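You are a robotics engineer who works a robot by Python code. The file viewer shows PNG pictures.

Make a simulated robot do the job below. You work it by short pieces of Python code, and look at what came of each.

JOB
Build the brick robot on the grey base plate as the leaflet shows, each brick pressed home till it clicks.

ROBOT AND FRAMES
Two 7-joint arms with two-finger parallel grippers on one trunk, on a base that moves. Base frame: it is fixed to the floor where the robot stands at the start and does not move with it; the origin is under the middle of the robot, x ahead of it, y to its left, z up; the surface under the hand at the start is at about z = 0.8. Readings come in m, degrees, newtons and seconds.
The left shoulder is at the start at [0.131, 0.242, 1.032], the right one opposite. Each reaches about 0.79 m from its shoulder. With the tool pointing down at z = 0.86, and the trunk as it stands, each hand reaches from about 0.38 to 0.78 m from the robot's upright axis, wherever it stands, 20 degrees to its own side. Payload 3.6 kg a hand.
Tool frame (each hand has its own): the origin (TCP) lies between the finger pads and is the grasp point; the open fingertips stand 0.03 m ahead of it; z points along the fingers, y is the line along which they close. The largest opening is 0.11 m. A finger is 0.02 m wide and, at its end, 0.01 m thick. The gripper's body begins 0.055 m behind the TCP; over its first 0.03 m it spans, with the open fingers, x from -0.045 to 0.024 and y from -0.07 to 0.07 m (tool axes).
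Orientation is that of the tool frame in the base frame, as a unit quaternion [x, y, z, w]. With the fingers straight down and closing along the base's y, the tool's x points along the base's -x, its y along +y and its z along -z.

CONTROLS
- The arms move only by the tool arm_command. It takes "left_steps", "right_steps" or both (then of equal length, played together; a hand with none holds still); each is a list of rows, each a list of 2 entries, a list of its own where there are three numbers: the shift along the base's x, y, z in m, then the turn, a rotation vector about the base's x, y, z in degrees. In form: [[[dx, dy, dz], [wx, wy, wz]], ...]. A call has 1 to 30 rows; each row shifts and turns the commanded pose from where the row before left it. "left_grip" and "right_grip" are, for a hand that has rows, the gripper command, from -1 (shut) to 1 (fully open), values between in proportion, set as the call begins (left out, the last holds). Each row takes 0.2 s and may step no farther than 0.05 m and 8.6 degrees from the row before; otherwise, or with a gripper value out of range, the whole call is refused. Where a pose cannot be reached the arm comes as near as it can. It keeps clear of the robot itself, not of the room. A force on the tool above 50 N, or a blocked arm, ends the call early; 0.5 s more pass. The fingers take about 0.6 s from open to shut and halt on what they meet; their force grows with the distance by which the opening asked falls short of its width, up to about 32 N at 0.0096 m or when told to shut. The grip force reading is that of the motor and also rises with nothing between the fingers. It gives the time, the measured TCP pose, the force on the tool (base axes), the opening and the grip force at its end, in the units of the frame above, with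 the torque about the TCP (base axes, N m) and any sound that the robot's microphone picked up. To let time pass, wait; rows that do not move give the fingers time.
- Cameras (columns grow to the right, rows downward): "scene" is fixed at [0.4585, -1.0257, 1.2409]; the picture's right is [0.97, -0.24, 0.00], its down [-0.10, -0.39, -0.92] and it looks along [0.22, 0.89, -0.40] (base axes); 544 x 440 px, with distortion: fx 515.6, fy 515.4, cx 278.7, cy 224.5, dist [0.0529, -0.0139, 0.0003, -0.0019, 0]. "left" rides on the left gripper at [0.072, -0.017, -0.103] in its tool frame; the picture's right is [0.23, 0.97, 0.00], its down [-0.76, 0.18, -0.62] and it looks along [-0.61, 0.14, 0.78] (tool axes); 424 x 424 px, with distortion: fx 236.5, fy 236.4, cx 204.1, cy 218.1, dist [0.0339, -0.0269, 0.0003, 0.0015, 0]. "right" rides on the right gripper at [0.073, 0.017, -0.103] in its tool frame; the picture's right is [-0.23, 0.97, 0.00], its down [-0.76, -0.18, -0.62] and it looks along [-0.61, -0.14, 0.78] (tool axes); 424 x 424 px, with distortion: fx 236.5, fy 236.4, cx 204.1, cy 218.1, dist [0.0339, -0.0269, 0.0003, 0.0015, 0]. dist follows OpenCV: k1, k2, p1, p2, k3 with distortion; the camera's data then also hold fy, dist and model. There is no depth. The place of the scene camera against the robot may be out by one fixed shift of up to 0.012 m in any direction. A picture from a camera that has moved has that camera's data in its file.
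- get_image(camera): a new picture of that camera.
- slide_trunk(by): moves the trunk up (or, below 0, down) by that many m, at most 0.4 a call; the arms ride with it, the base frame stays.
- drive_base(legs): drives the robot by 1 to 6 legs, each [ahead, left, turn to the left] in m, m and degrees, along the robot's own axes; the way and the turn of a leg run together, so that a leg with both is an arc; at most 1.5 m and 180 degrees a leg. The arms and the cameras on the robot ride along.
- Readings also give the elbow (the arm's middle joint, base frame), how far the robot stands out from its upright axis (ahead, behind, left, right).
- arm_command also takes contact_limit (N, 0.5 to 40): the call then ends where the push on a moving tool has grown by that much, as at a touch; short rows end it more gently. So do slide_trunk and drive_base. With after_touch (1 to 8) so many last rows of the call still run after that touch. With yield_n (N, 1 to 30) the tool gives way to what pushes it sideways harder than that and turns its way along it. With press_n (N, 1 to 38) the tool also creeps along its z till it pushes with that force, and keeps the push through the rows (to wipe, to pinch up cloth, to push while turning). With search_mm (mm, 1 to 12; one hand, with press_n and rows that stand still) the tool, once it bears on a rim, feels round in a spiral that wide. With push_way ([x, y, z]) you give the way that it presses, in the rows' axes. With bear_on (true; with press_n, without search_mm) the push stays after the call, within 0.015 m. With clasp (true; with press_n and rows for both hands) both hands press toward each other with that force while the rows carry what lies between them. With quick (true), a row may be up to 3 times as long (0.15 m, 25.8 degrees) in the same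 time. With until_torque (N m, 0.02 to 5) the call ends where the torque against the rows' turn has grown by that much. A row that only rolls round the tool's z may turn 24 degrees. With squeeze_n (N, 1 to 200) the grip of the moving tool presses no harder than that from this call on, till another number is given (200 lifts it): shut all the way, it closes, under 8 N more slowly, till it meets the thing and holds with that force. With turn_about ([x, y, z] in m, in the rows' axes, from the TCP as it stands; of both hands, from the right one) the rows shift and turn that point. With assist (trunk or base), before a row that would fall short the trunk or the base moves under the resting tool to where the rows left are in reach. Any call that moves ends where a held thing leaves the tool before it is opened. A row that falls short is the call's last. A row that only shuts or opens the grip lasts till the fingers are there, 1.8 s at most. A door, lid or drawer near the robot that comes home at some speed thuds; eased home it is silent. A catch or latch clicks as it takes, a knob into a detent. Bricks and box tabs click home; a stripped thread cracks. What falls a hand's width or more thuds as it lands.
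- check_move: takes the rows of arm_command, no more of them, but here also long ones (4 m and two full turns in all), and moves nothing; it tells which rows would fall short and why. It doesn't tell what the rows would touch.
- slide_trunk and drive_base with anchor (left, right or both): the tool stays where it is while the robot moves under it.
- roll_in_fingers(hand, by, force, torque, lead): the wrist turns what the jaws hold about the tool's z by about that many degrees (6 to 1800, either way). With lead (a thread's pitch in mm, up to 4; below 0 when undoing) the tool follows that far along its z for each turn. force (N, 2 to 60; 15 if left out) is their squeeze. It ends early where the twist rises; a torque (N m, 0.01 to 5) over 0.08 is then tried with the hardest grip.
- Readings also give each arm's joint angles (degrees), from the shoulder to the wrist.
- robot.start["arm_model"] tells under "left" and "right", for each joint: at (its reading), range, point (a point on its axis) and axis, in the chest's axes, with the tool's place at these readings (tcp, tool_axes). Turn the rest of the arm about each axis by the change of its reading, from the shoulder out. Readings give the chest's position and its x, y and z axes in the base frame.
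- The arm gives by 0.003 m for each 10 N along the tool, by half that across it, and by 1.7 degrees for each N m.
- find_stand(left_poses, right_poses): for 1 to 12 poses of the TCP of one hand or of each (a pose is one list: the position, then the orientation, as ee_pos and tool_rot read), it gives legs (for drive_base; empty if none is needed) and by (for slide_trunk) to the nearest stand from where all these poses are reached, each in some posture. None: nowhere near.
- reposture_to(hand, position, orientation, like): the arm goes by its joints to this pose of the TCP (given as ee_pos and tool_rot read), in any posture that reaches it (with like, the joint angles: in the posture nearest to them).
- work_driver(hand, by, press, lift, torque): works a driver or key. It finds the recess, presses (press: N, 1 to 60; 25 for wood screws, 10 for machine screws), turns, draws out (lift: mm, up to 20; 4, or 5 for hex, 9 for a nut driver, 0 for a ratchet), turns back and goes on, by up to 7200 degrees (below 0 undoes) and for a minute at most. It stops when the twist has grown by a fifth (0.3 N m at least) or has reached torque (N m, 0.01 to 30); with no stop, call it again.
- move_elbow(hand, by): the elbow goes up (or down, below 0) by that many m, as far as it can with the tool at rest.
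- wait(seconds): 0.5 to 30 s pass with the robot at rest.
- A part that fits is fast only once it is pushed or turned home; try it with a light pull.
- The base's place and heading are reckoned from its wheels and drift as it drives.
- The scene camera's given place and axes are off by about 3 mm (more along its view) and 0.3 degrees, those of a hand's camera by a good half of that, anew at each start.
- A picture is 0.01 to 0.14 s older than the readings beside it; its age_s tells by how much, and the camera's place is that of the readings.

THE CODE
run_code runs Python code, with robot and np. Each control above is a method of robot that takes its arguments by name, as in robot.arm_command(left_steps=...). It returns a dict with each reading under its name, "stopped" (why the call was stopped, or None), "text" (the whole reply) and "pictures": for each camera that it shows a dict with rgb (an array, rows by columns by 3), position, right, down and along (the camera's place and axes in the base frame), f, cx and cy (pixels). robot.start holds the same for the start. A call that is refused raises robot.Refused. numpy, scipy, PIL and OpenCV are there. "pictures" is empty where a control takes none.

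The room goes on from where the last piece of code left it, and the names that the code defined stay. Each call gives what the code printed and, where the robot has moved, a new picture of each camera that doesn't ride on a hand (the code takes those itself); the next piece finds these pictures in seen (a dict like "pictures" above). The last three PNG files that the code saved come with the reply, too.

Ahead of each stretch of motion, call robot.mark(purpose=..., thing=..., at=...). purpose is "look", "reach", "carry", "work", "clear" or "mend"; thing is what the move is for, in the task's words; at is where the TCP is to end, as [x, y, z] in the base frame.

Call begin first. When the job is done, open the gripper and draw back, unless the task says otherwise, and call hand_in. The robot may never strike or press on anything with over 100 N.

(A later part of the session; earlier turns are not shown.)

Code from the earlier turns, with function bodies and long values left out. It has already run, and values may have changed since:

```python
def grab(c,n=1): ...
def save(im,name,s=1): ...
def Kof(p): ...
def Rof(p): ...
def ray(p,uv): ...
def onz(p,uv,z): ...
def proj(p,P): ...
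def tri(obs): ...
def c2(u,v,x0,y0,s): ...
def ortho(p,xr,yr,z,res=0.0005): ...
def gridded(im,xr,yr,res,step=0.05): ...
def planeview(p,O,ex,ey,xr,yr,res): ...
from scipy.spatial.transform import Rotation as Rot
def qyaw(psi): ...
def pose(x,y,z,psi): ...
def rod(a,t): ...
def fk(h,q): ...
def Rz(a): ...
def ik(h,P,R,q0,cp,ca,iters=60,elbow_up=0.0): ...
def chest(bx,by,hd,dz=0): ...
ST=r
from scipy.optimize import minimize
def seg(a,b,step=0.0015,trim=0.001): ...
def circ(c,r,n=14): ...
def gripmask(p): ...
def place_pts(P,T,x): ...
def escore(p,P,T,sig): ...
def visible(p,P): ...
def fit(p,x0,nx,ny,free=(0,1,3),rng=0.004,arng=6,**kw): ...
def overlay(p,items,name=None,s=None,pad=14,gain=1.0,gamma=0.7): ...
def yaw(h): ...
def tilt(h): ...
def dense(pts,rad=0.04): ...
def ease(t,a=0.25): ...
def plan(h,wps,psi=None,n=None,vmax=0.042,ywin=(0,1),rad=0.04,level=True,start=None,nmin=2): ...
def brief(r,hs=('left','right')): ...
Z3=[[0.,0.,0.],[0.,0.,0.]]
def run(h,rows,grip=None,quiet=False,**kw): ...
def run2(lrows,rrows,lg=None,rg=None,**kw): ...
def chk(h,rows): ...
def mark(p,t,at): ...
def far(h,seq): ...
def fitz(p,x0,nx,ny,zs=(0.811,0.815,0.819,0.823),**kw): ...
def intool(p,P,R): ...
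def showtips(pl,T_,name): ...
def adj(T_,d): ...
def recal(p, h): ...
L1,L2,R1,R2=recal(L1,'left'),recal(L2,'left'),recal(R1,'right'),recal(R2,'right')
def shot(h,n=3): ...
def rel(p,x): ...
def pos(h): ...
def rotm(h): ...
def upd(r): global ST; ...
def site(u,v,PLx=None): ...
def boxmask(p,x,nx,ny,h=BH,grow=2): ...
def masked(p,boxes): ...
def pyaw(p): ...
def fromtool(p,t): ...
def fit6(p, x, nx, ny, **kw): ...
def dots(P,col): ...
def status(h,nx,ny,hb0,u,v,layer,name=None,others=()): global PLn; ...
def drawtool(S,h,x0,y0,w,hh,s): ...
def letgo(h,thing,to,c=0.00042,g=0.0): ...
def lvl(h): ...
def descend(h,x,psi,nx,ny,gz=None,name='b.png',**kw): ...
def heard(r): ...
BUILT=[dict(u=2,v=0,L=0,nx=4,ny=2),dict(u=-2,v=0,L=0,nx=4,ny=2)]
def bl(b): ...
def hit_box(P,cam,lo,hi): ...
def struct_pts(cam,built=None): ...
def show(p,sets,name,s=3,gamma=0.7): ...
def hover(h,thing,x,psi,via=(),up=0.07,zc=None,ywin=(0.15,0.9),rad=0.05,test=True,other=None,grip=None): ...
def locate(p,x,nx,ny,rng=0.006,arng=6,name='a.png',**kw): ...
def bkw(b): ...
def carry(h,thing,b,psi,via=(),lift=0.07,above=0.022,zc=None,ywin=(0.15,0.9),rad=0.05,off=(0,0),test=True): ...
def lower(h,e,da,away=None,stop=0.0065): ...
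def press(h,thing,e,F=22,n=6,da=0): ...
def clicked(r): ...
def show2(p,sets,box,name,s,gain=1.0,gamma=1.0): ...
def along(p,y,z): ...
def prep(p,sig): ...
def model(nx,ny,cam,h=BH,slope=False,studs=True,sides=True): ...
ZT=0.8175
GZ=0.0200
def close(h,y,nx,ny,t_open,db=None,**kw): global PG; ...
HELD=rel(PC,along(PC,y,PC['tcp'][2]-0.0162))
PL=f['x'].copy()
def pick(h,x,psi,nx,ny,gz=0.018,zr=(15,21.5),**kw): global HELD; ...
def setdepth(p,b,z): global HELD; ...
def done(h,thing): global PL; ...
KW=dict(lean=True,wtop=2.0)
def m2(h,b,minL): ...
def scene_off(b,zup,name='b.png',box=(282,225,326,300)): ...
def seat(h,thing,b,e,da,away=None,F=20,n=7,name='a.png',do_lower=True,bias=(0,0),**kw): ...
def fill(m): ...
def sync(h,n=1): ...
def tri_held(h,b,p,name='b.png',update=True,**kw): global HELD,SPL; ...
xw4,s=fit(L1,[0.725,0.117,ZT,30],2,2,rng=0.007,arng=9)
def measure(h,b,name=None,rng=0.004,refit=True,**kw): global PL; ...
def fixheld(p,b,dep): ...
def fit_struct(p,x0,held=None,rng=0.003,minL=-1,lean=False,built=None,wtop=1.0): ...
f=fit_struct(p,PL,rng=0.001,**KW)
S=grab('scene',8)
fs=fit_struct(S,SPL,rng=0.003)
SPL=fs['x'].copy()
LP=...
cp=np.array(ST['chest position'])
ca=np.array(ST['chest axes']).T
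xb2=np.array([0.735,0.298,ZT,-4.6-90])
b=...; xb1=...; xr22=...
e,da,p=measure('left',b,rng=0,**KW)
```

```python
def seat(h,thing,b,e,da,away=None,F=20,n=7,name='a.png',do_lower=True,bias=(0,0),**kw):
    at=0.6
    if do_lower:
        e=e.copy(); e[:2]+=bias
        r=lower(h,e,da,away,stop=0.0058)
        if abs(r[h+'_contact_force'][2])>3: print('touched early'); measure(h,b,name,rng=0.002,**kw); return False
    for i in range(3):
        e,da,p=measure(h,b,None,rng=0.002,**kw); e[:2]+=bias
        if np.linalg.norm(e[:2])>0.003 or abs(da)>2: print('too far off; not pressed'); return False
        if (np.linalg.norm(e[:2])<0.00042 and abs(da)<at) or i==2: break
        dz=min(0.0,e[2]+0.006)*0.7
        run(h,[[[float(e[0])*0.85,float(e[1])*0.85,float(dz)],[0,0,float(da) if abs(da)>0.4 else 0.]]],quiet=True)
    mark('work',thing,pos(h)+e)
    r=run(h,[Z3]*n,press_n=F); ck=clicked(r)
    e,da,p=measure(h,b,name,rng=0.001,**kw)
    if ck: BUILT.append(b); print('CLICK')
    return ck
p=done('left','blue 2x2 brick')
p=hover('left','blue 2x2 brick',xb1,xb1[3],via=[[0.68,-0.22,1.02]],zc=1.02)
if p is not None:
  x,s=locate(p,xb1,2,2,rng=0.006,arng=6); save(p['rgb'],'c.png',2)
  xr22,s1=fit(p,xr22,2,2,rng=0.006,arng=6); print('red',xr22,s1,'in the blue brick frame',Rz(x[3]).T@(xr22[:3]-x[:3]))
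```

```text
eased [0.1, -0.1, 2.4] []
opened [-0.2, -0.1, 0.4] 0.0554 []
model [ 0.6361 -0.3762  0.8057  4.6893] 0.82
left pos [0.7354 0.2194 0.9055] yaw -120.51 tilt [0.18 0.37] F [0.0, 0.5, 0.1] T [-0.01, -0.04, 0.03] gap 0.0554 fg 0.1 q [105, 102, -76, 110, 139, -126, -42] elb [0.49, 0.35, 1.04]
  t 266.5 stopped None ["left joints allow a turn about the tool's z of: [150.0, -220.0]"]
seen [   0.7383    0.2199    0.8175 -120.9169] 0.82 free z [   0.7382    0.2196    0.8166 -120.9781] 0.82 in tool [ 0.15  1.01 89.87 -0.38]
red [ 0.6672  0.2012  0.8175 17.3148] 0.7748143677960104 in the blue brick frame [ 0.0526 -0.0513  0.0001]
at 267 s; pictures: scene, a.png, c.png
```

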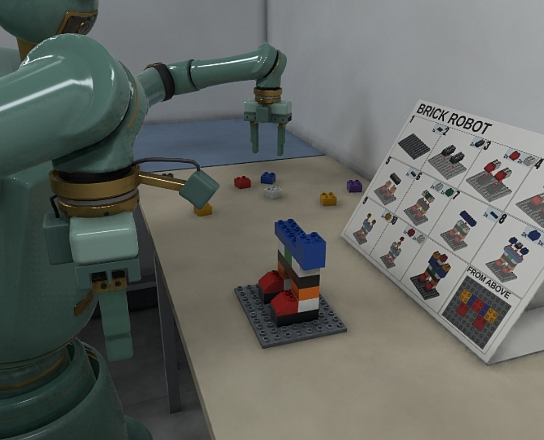

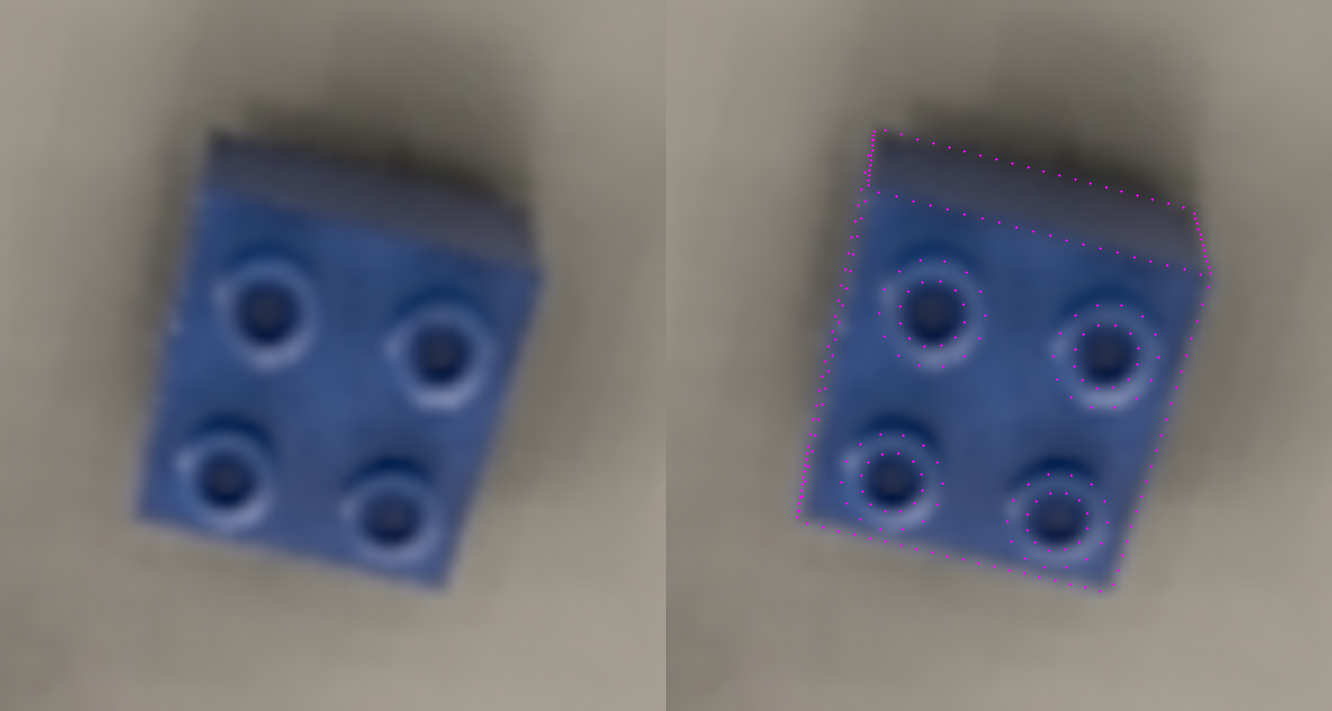

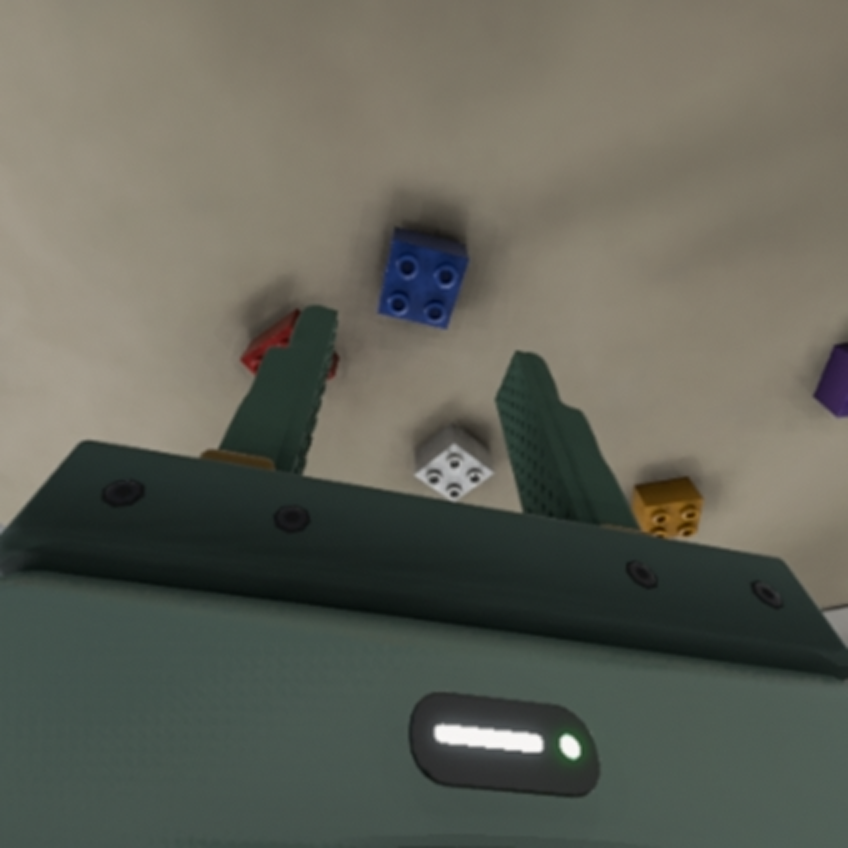

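```python
b=dict(u=-3,v=1,L=6,nx=2,ny=2)
if pick('left',x,x[3],2,2):
    if carry('left','blue 2x2 brick',b,PL[3]-90,via=[[0.69,-0.12,1.0]],lift=0.08,zc=1.005):
        e,da,p=measure('left',b,'c.png',rng=0.005,**KW); dep=tri_held('left',b,p,name='a.png',**KW)
```

```text
left pos [0.7366 0.2201 0.8343] yaw -120.51 tilt [ 0.06 -0.1 ] F [0.2, 0.1, -0.3] T [0.0, 0.03, 0.02] gap 0.0554 fg 0.0 q [108, 102, -92, 111, 123, -107, -53] elb [0.48, 0.35, 1.03]
  t 267.9 stopped None ["left joints allow a turn about the tool's z of: [120.0, -230.0]"]
at grasp [   0.7372    0.2187    0.8177 -120.9346] [ 0.12  0.12 17.2  -0.35] 0.76
held fit [-0.17  0.17 17.29 -0.36] 0.75 -> used [ 0.16  0.08 16.74 -0.36] table-based depth 16.5 gap 0.0308 F [-0.4, -0.5, -0.5]
left pos [ 0.6475 -0.3277  0.9797] yaw -85.38 tilt [0. 0.] F [0.1, -0.7, 0.0] T [-0.03, 0.02, -0.02] gap 0.0308 fg 32.2 q [124, 11, -85, 85, 147, -123, 58] elb [0.67, -0.04, 1.12]
  t 273.1 stopped None ["left joints allow a turn about the tool's z of: [260.0, -140.0]"]
held fit [-0.41  0.38 17.71 -0.33] 0.89 used [ 0.16  0.15 16.74 -0.35] | model [ 0.635  -0.3765  0.8047  4.5132] 0.73 | err mm [ -1.37   0.62 -24.55] yaw 0.52 tilt [-0.02 -0.15]
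triangulated depth 16.98 (was 16.74) ray miss mm (plate frame) [-0.07  0.02 -0.02] scene score 0.80
at 273 s; pictures: scene, b.png, c.png, a.png
```

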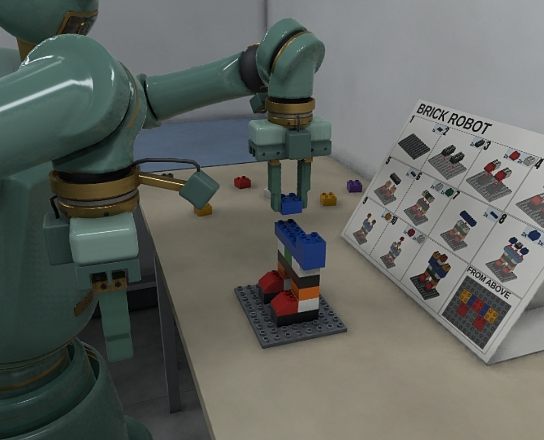

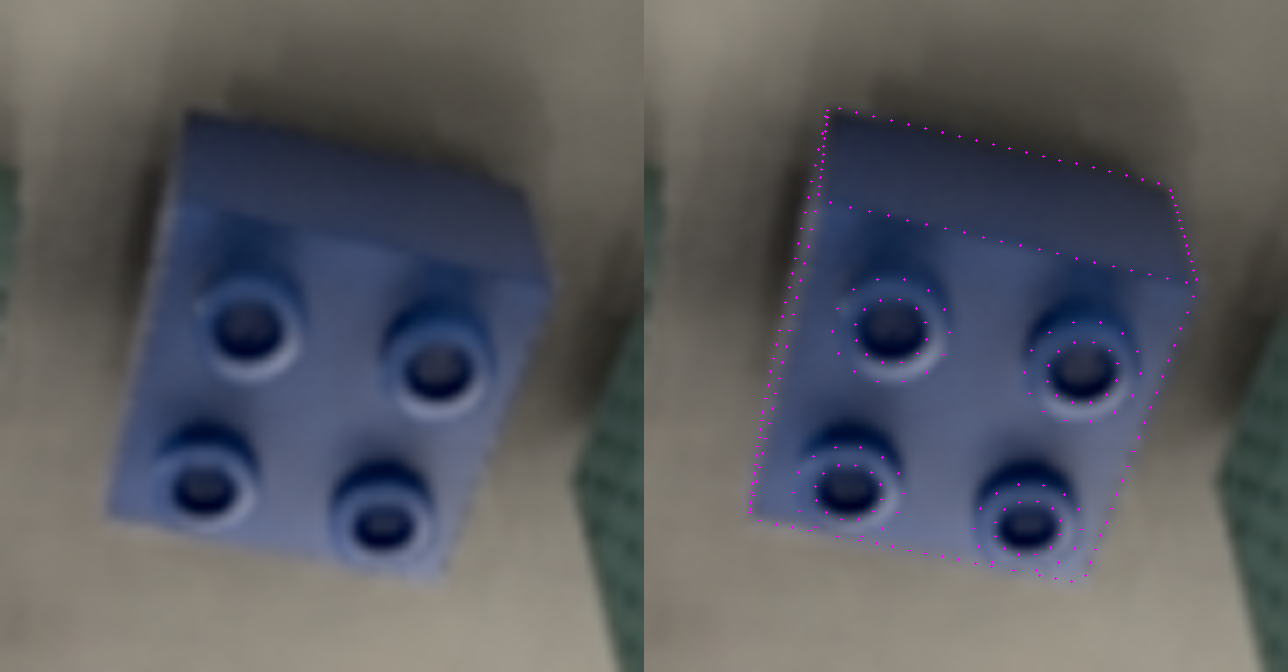

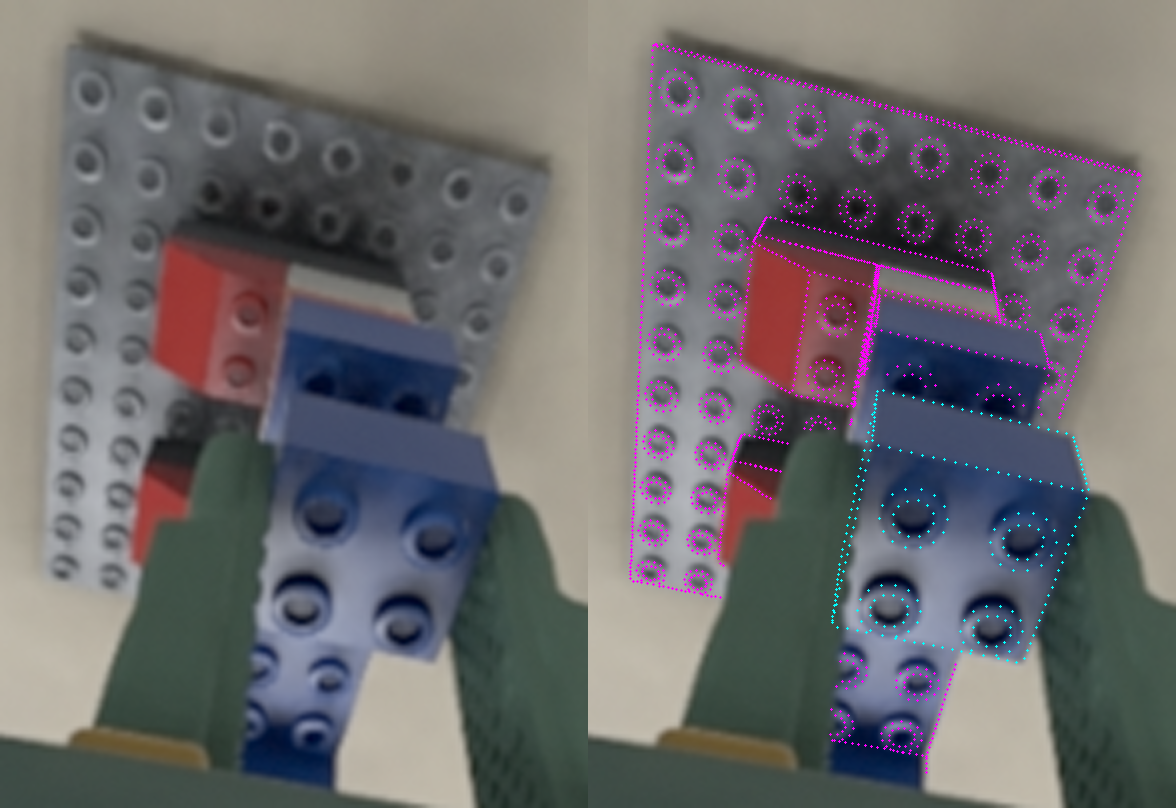

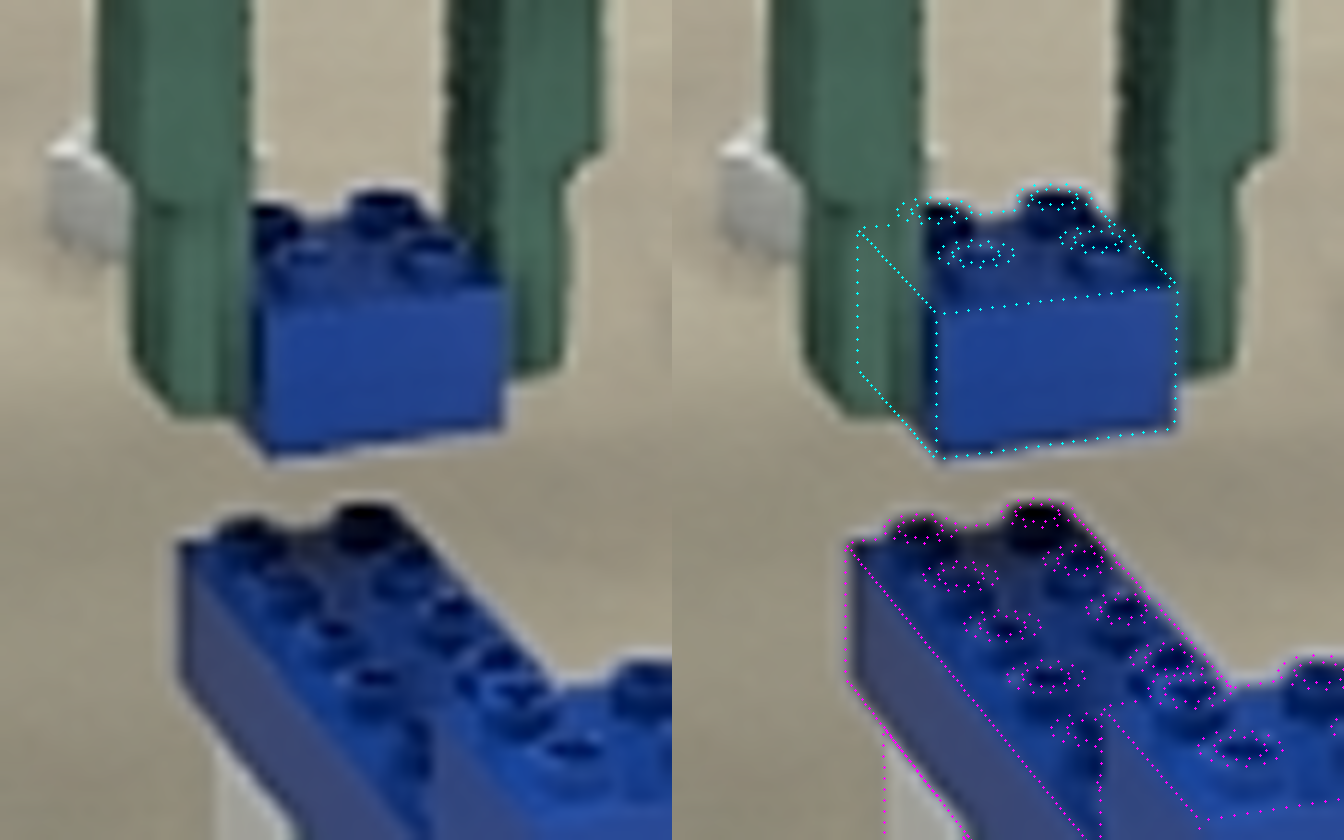

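```python
fixheld(p,b,17.05); HELD[1]=0.2; e,da,p=measure('left',b,rng=0,**KW)
ok=seat('left','blue 2x2 brick',b,e,da,bias=(-0.00015,0),**KW)
```

```text
HELD [-0.02   0.27  17.05  -0.345]
held fit [-0.36  0.38 17.61 -0.42] 0.89 used [-0.03  0.24 17.05 -0.24] | model [ 0.6349 -0.3766  0.8045  4.5059] 0.74 | err mm [ -1.65   0.8  -24.37] yaw 0.41 tilt [-0.02 -0.15]
left pos [ 0.6441 -0.3263  0.961 ] yaw -84.81 tilt [0. 0.] F [-0.6, -0.2, 0.2] T [0.01, 0.03, 0.01] gap 0.0308 fg 31.9 q [122, 12, -86, 87, 144, -121, 58] elb [0.67, -0.04, 1.11]
  t 274.1 stopped None ["left joints allow a turn about the tool's z of: [260.0, -150.0]"]
held fit [-0.11  0.25 17.07 -0.03] 0.88 used [-0.06  0.22 17.05 -0.17] | model [ 0.6348 -0.3758  0.8045  4.6746] 0.75 | err mm [ 0.15 -0.33 -5.02] yaw -0.12 tilt [ 0.01 -0.11]
left pos [ 0.6446 -0.3268  0.9556] yaw -84.89 tilt [-0.32 -0.18] F [1.0, -1.3, 20.1] T [0.02, 0.0, 0.0] gap 0.0308 fg 32.2 q [121, 12, -86, 87, 143, -120, 58] elb [0.67, -0.04, 1.1]
  t 275.7 stopped None ["left joints allow a turn about the tool's z of: [260.0, -150.0]", 'heard: click']
held fit [ 0.12  0.21 16.9  -0.49] 0.74 used [ 0.01  0.22 17.05 -0.26] | model [ 0.6348 -0.3768  0.8056  4.6382] 0.75 | err mm [ 0.12 -0.28  0.32] yaw -0.06 tilt [-0.24 -0.3 ]
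CLICK
at 276 s; pictures: scene, a.png
```

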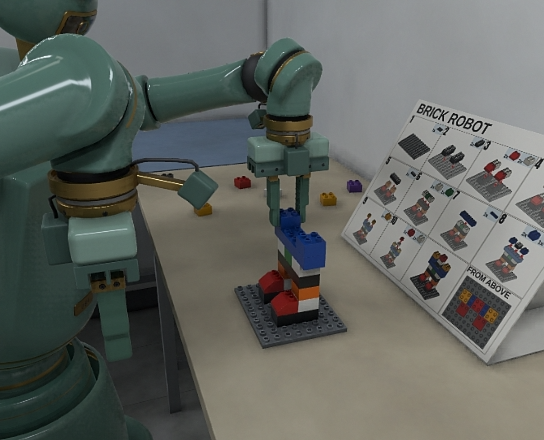

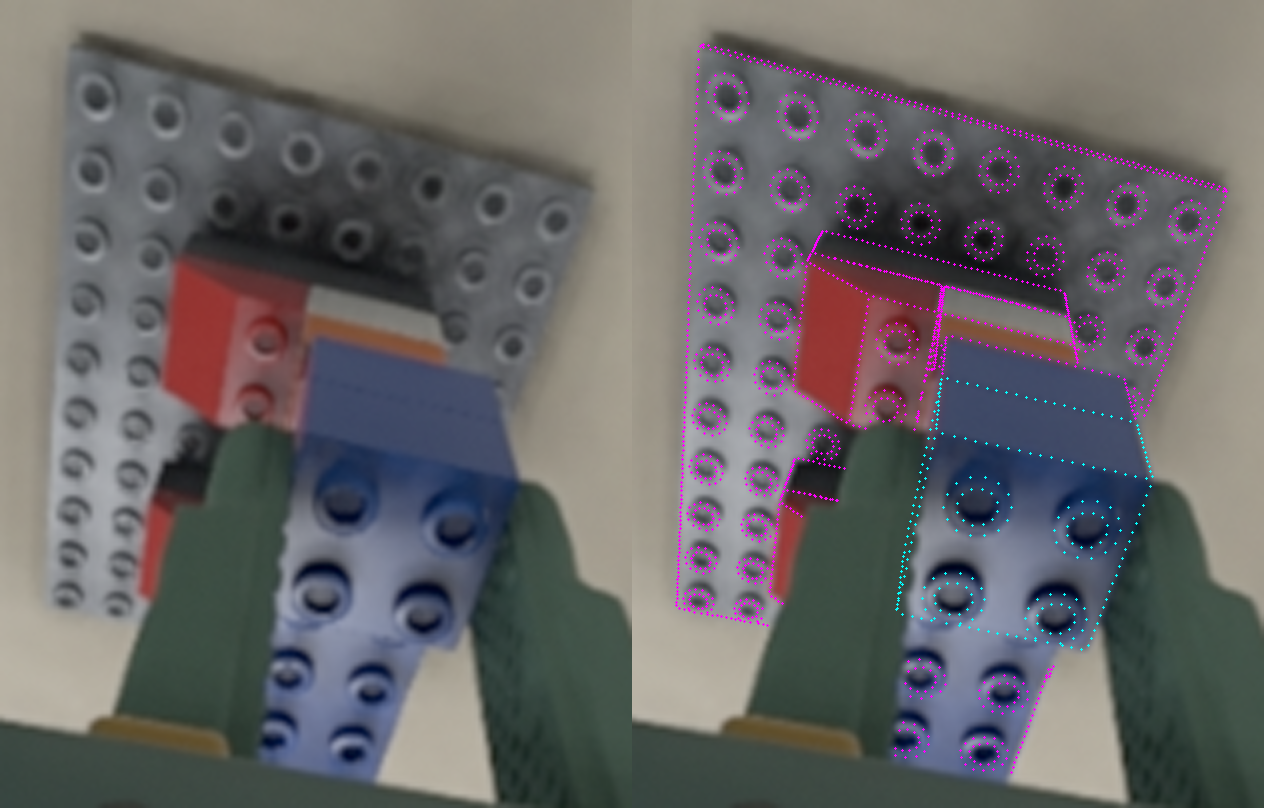

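```python
print('other furniture feet',onz(R2,[c2(165,127,0,0,2),c2(82,345,0,0,2)],0.0),'bin',onz(R2,[c2(300,212,0,0,2)],0.0),onz(R2,[c2(290,237,0,0,2)],0.28))
pr=shot('right',2); save(pr['rgb']*1.2,'a.png',2)
cp=np.array(ST['chest position']); ca=np.array(ST['chest axes']).T
LP=[pose(0.485,0.27,0.836,-91),pose(0.485,0.27,0.92,-91),pose(0.485,0.27,0.836,-1),pose(0.55,0.046,0.836,-76),pose(0.55,0.046,0.93,-76),pose(0.841,0.039,0.836,-94),pose(0.667,0.2,0.836,-73),pose(0.655,-0.424,0.975,-85),pose(0.655,-0.424,1.03,-85),pose(0.65,-0.375,1.05,-85),pose(0.646,-0.327,0.96,-85)]
for nm,(dx,dy,dz) in {'a':(-0.078,-0.115,0),'b':(-0.06,-0.13,0),'c':(-0.09,-0.08,0),'d':(-0.05,-0.16,0)}.items():
    print(nm,[ (float(round(o[1],3)),int(o[0][1]),int(o[0][3])) for o in [ik('left',np.array(q[:3]),Rot.from_quat(q[3:]).as_matrix(),ST['left_joint angles'],cp+[dx,dy,dz],ca) for q in LP]])
```

```text
other furniture feet [[ 0.1242 -0.9717  0.    ]
 [ 0.1882 -1.5601  0.    ]] bin [[ 0.4034 -0.9155  0.    ]] [[ 0.4105 -0.87    0.28  ]]
a [(0.0, 141, 113), (0.0, 138, 111), (0.0, 141, 113), (0.0, 113, 138), (0.0, 114, 135), (0.0, 64, 62), (0.0, 106, 95), (0.0, 13, 72), (0.0, 11, 65), (0.0, 20, 76), (0.0, 32, 95)]
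b [(0.0, 143, 112), (0.0, 140, 110), (0.0, 143, 112), (0.0, 119, 140), (0.0, 121, 137), (0.0, 69, 68), (0.0, 110, 97), (0.0, 17, 80), (0.0, 15, 74), (0.0, 23, 83), (0.0, 36, 101)]
c [(0.0, 139, 119), (0.0, 136, 117), (0.0, 139, 119), (0.0, 105, 139), (0.0, 104, 136), (0.0, 58, 59), (0.0, 103, 98), (0.0, 5, 58), (0.0, 2, 50), (0.0, 12, 64), (0.0, 26, 86)]
d [(0.0, 143, 106), (0.0, 140, 104), (0.0, 143, 106), (0.0, 125, 139), (0.0, 126, 136), (0.0, 73, 69), (0.0, 112, 93), (0.0, 23, 88), (0.0, 21, 83), (0.0, 29, 90), (0.0, 41, 108)]
at 276 s; pictures: a.png
```

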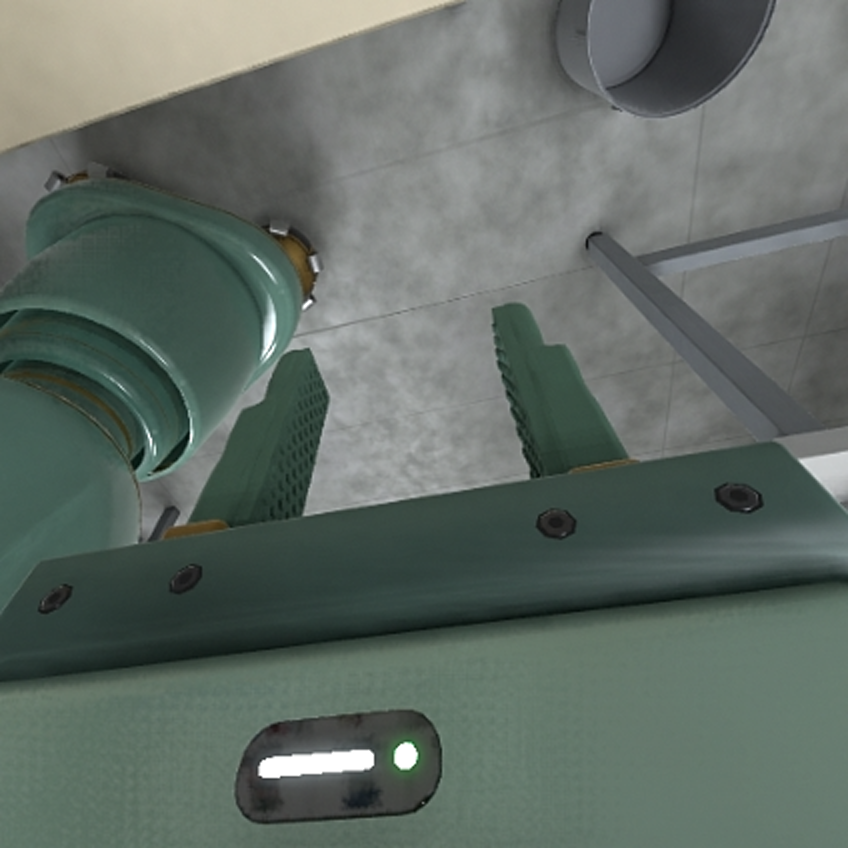

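```python
print('leg behind',onz(pr,[c2(172,510,0,0,2)],0.0),'side table corner',onz(pr,[c2(780,440,0,0,2)],0.75))
p=done('left','blue 2x2 brick'); p0=pos('left')
mark('reach','black 2x2 brick',[0.485,0.27,0.836])
rows=plan('left',[[p0[0],p0[1],1.02],[0.68,-0.15,1.0],[0.70,0.08,0.95]],None,rad=0.05,level=False); chk('left',rows); run('left',rows)
r=upd(robot.drive_base(legs=[[-0.035,-0.1265,0.0]])); brief(r); print(r['robot x, y, heading'])
p=sync('left',3); save(p['rgb'],'a.png',2)
f=fit_struct(p,PL,rng=0.006); print(f['x'],f['s'],f['n'])
```

```text
leg behind [[-0.5817  0.3247  0.    ]] side table corner [[ 0.1711 -0.9038  0.75  ]]
eased [1.2, -0.2, 2.1] []
opened [-0.5, 0.7, 0.1] 0.0546 []
model [ 0.6346 -0.3747  0.8054  4.6161] 0.72
every row is in reach
left pos [0.6989 0.0798 0.9473] yaw -84.89 tilt [-0.08 -0.08] F [0.6, -0.8, 0.1] T [0.02, -0.02, 0.0] gap 0.0546 fg 0.1 q [123, 86, -83, 124, 154, -136, 31] elb [0.56, 0.32, 1.05]
  t 280.7 stopped None ["left joints allow a turn about the tool's z of: [200.0, -140.0]"]
left pos [ 0.6157 -0.0197  0.9485] yaw -84.89 tilt [0. 0.] F [0.6, -0.7, 0.0] T [-0.03, 0.02, -0.03] gap 0.0546 fg 0.0 q [123, 86, -83, 124, 155, -136, 31] elb [0.47, 0.22, 1.05]
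right pos [ 0.3264 -0.6996  0.9802] yaw -174.50 tilt [-0.02  0.34] F [1.2, 0.2, 1.1] T [-0.02, 0.05, -0.04] gap 0.0556 fg 0.0 q [138, 74, -96, 122, -119, 133, -29] elb [0.06, -0.79, 1.09]
  t 282.1 stopped None []
[0.0787, -0.2089, -24.7]
[ 0.6286 -0.3807  0.8054  4.6161] -0.0 0
at 282 s; pictures: scene, a.png
```

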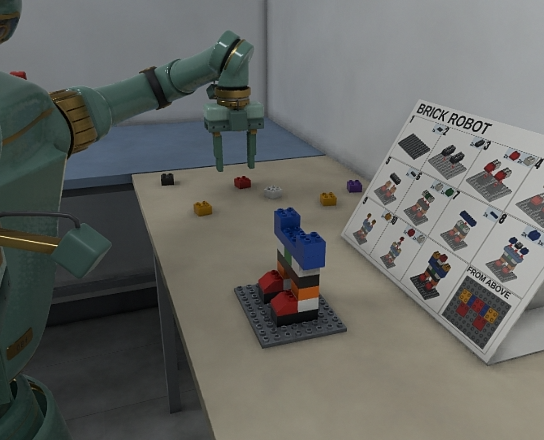

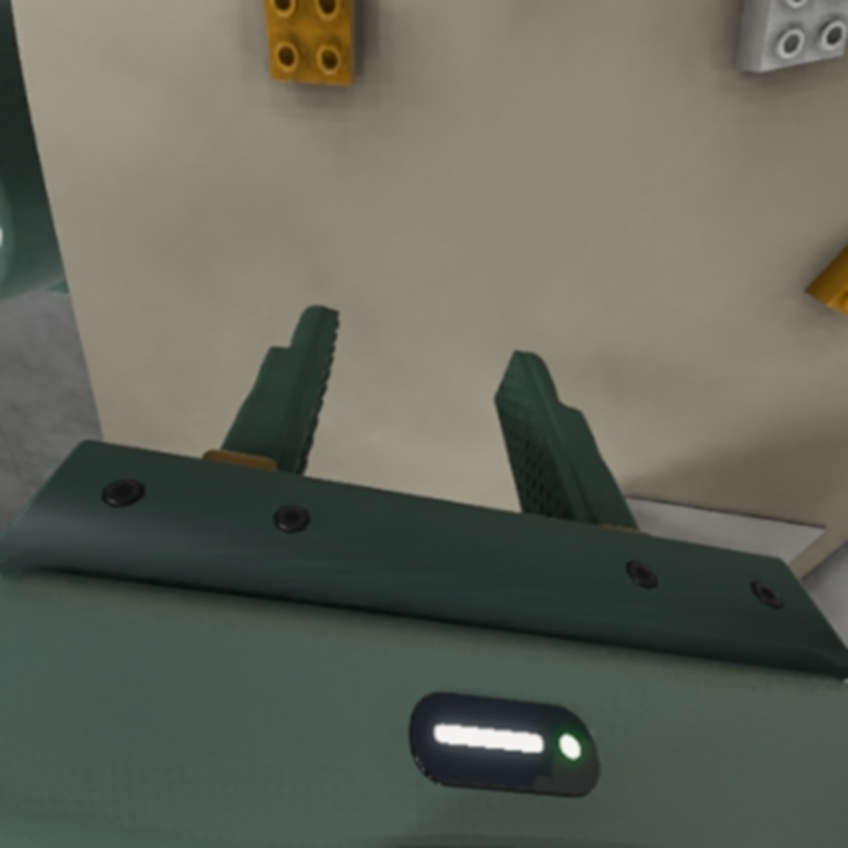

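```python
a,s=fit(p,xw4,2,2,rng=0.006,arng=3); print('white now',a,s,'before',xw4)
xy1,s=fit(p,[0.549,0.046,ZT,14],2,2,rng=0.007,arng=6); print('yellow',xy1,s)
xk22=np.array([0.484,0.272,ZT,-91.4])
mark('reach','black 2x2 brick',[0.484,0.272,0.836])
rows=plan('left',[[0.59,0.16,0.935],[0.484,0.272,ZT+GZ+0.07]],-91.4,rad=0.08,level=False); chk('left',rows)
far('left',[([0.59,0.16,0.935],-88),([0.484,0.272,0.907],-91),([0.484,0.272,0.835],-91),([0.484,0.272,0.915],-91),([0.6,0.14,0.95],-88),([0.65,-0.18,1.01],-85),([0.65,-0.375,1.02],-85),([0.65,-0.375,0.955],-85)])
run('left',rows)
p=sync('left',3); x,s=locate(p,xk22,2,2,rng=0.009,arng=6); save(p['rgb'],'b.png',2)
```

```text
white now [ 0.7272  0.1121  0.8175 30.1716] 0.9581941965983709 before [ 0.7251  0.1138  0.8175 30.7313]
yellow [ 0.5504  0.047   0.8175 14.5077] 0.8665893893297398
every row is in reach
every row is in reach
left pos [0.4823 0.2717 0.9054] yaw -90.97 tilt [-0.08 -0.24] F [0.1, -0.1, -0.1] T [0.02, 0.0, 0.01] gap 0.0546 fg 0.1 q [114, 138, -78, 116, 143, -134, -39] elb [0.2, 0.25, 1.01]
  t 284.7 stopped None ["left joints allow a turn about the tool's z of: [150.0, -250.0]"]
seen [  0.4824   0.2656   0.8175 -92.4678] 0.89 free z [  0.4825   0.2652   0.8166 -92.47  ] 0.89 in tool [-5.15 -0.95 90.98 -1.35]
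at 285 s; pictures: scene, a.png, b.png
```

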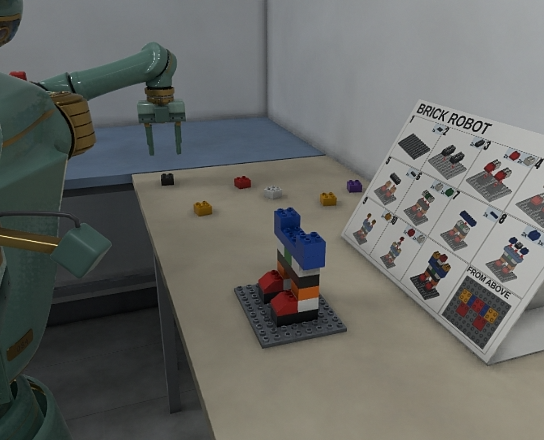

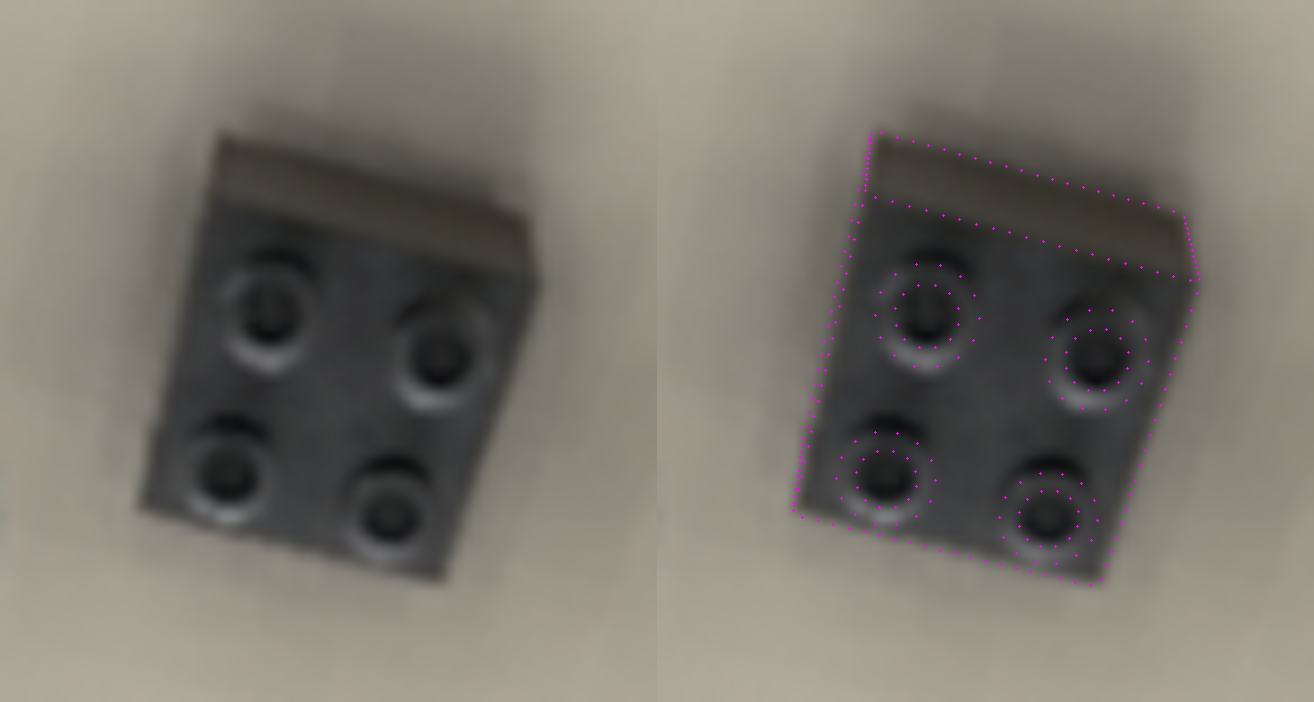

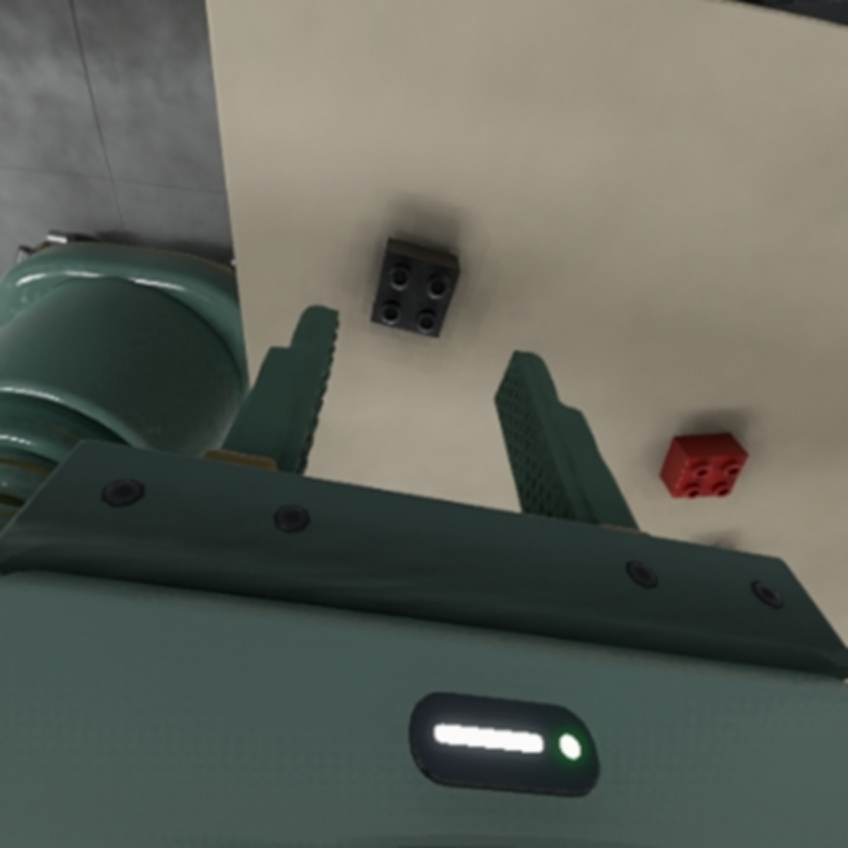

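```python
b=dict(u=0,v=1,L=6,nx=2,ny=2)
if pick('left',x,x[3],2,2):
    if carry('left','black 2x2 brick',b,PL[3]-90,via=[[0.60,0.14,0.95],[0.65,-0.20,1.005]],lift=0.08,above=0.028,zc=1.008):
        e,da,p=measure('left',b,'c.png',rng=0.006,**KW); dep=tri_held('left',b,p,name='a.png',**KW)
```

```text
left pos [0.482  0.265  0.8337] yaw -92.43 tilt [0.09 0.24] F [-0.2, -0.5, 0.3] T [-0.01, 0.0, 0.02] gap 0.0546 fg 0.1 q [128, 141, -94, 118, 130, -134, -42] elb [0.2, 0.24, 0.95]
  t 286.2 stopped None ["left joints allow a turn about the tool's z of: [150.0, -290.0]"]
at grasp [  0.4831   0.2652   0.8179 -92.9687] [-0.22 -0.25 17.95 -0.4 ] 0.79
held fit [-0.06  0.26 17.53 -0.57] 0.75 -> used [ 0.11  0.21 17.24 -0.57] table-based depth 17.9 gap 0.0306 F [0.4, -0.9, 0.0]
left pos [ 0.6501 -0.3728  0.9851] yaw -85.06 tilt [0.06 0.41] F [-0.5, 0.1, 0.3] T [0.01, 0.0, -0.01] gap 0.0306 fg 31.4 q [121, 20, -84, 79, 147, -129, 47] elb [0.6, -0.1, 1.11]
  t 293.6 stopped None ["left joints allow a turn about the tool's z of: [240.0, -160.0]"]
held fit [-0.22  0.38 17.65 -0.24] 0.89 used [ 0.07  0.26 17.24 -0.5 ] | model [ 0.6342 -0.3763  0.8041  4.735 ] 0.79 | err mm [  0.23  -2.18 -28.81] yaw 0.50 tilt [0.06 0.22]
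triangulated depth 16.75 (was 17.24) ray miss mm (plate frame) [-0.2   0.05 -0.06] scene score 0.92
at 294 s; pictures: scene, b.png, c.png, a.png
```

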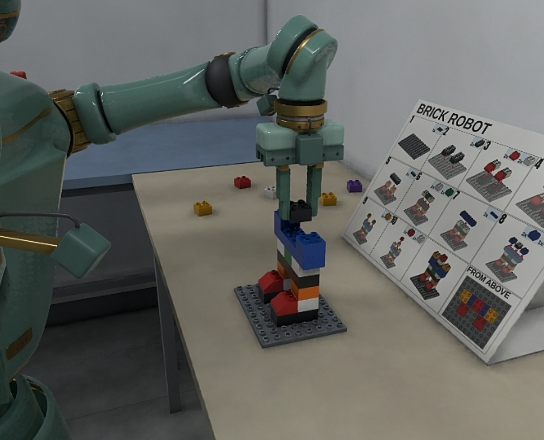

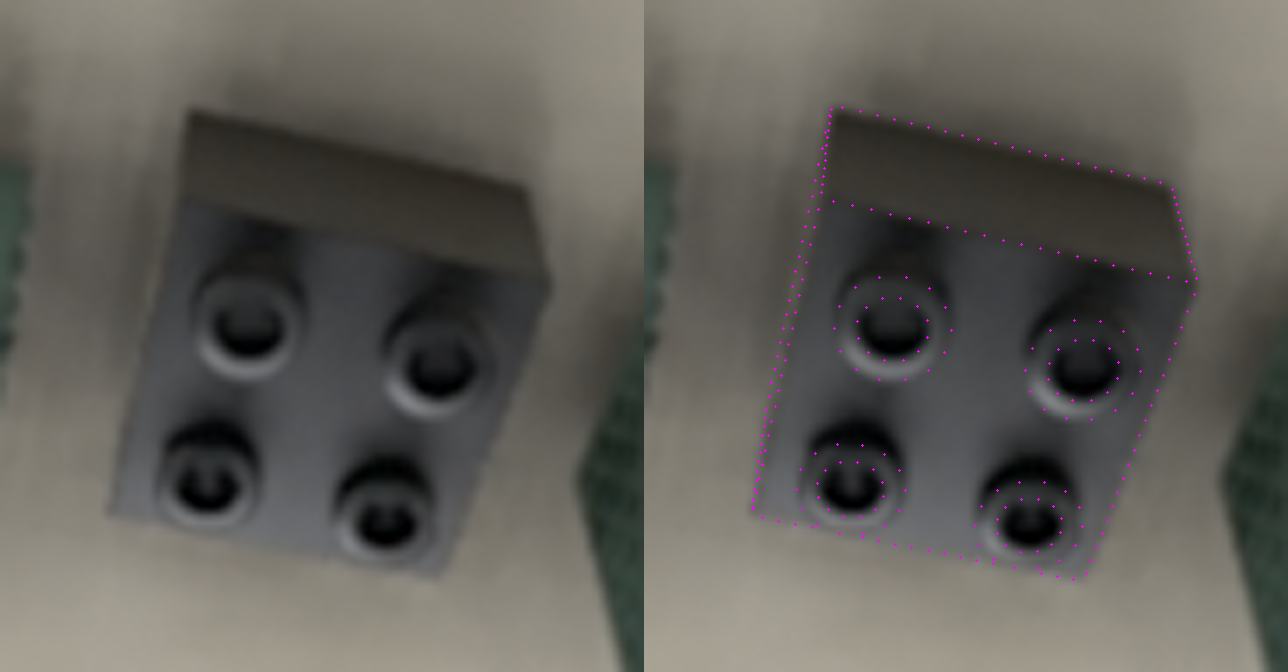

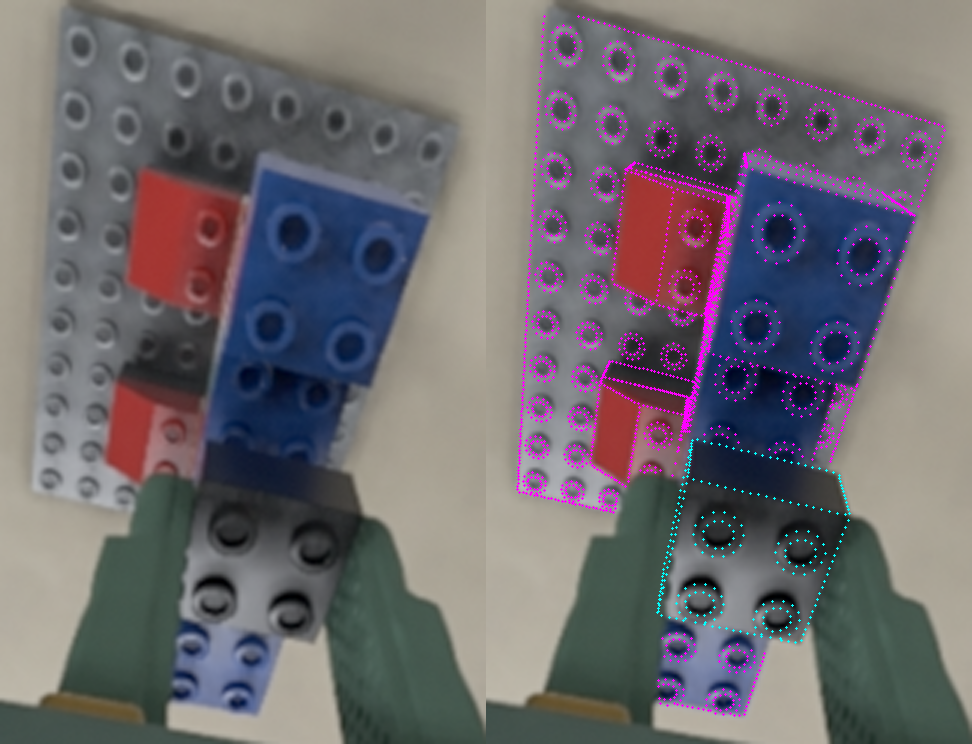

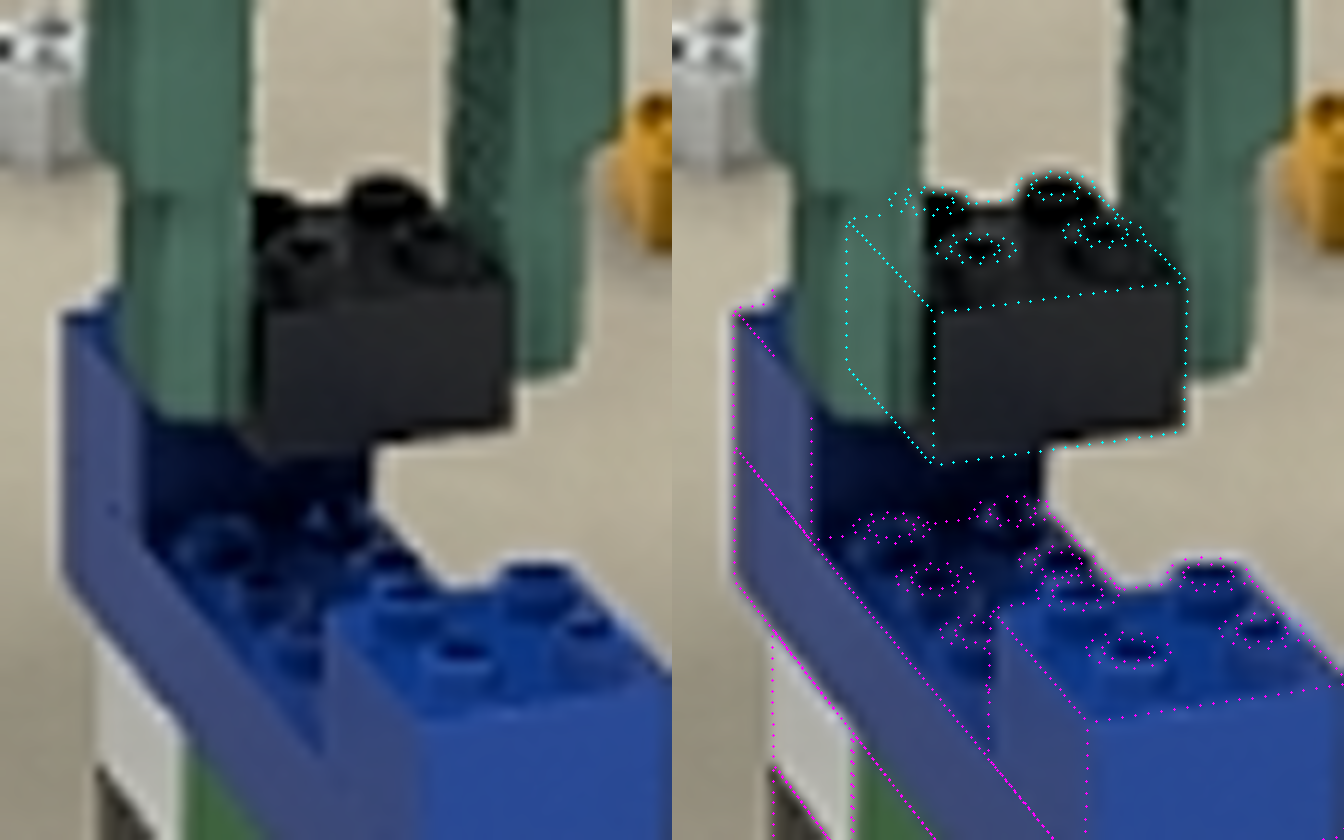

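```python
fixheld(p,b,16.9); HELD[1]=0.2; e,da,p=measure('left',b,rng=0,**KW)
ok=seat('left','black 2x2 brick',b,e,da,bias=(-0.00012,0),**KW)
```

```text
HELD [ 0.22   0.25  16.9   -0.405]
held fit [-0.25  0.38 17.7  -0.31] 0.89 used [ 0.22  0.22 16.9  -0.22] | model [ 0.6342 -0.3763  0.8041  4.7349] 0.79 | err mm [  0.26  -2.32 -29.12] yaw 0.21 tilt [0.06 0.22]
left pos [ 0.6481 -0.3754  0.9608] yaw -85.22 tilt [0.06 0.41] F [-0.8, -0.9, 0.2] T [0.01, 0.0, 0.0] gap 0.0306 fg 31.9 q [118, 20, -83, 81, 143, -127, 46] elb [0.6, -0.1, 1.09]
  t 294.6 stopped None ["left joints allow a turn about the tool's z of: [240.0, -160.0]"]
held fit [ 0.09  0.26 16.99 -0.12] 0.94 used [ 0.18  0.22 16.9  -0.18] | model [ 0.6337 -0.3757  0.8035  4.6355] 0.86 | err mm [-0.68  0.2  -5.45] yaw 0.18 tilt [0.05 0.17]
held fit [ 0.06  0.29 17.05 -0.26] 0.95 used [ 0.18  0.23 16.9  -0.21] | model [ 0.6341 -0.3758  0.8039  4.6262] 0.85 | err mm [-0.37  0.13 -5.15] yaw 0.18 tilt [0.05 0.17]
held fit [ 0.06  0.31 17.04 -0.31] 0.94 used [ 0.18  0.24 16.9  -0.22] | model [ 0.634  -0.3757  0.8038  4.608 ] 0.84 | err mm [-0.53  0.04 -5.33] yaw 0.16 tilt [0.05 0.15]
left pos [ 0.6483 -0.376   0.9549] yaw -85.06 tilt [-0.25  0.07] F [1.9, -2.0, 20.1] T [0.04, 0.0, 0.01] gap 0.0306 fg 32.1 q [118, 21, -83, 81, 142, -126, 46] elb [0.61, -0.1, 1.09]
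  t 296.8 stopped None ["left joints allow a turn about the tool's z of: [240.0, -160.0]", 'heard: click']
held fit [ 0.04  0.32 17.08 -0.43] 0.96 used [ 0.18  0.25 16.9  -0.25] | model [ 0.634  -0.3766  0.8045  4.4771] 0.83 | err mm [-0.41  0.22  0.4 ] yaw 0.09 tilt [-0.06 -0.15]
CLICK
at 297 s; pictures: scene, a.png
```

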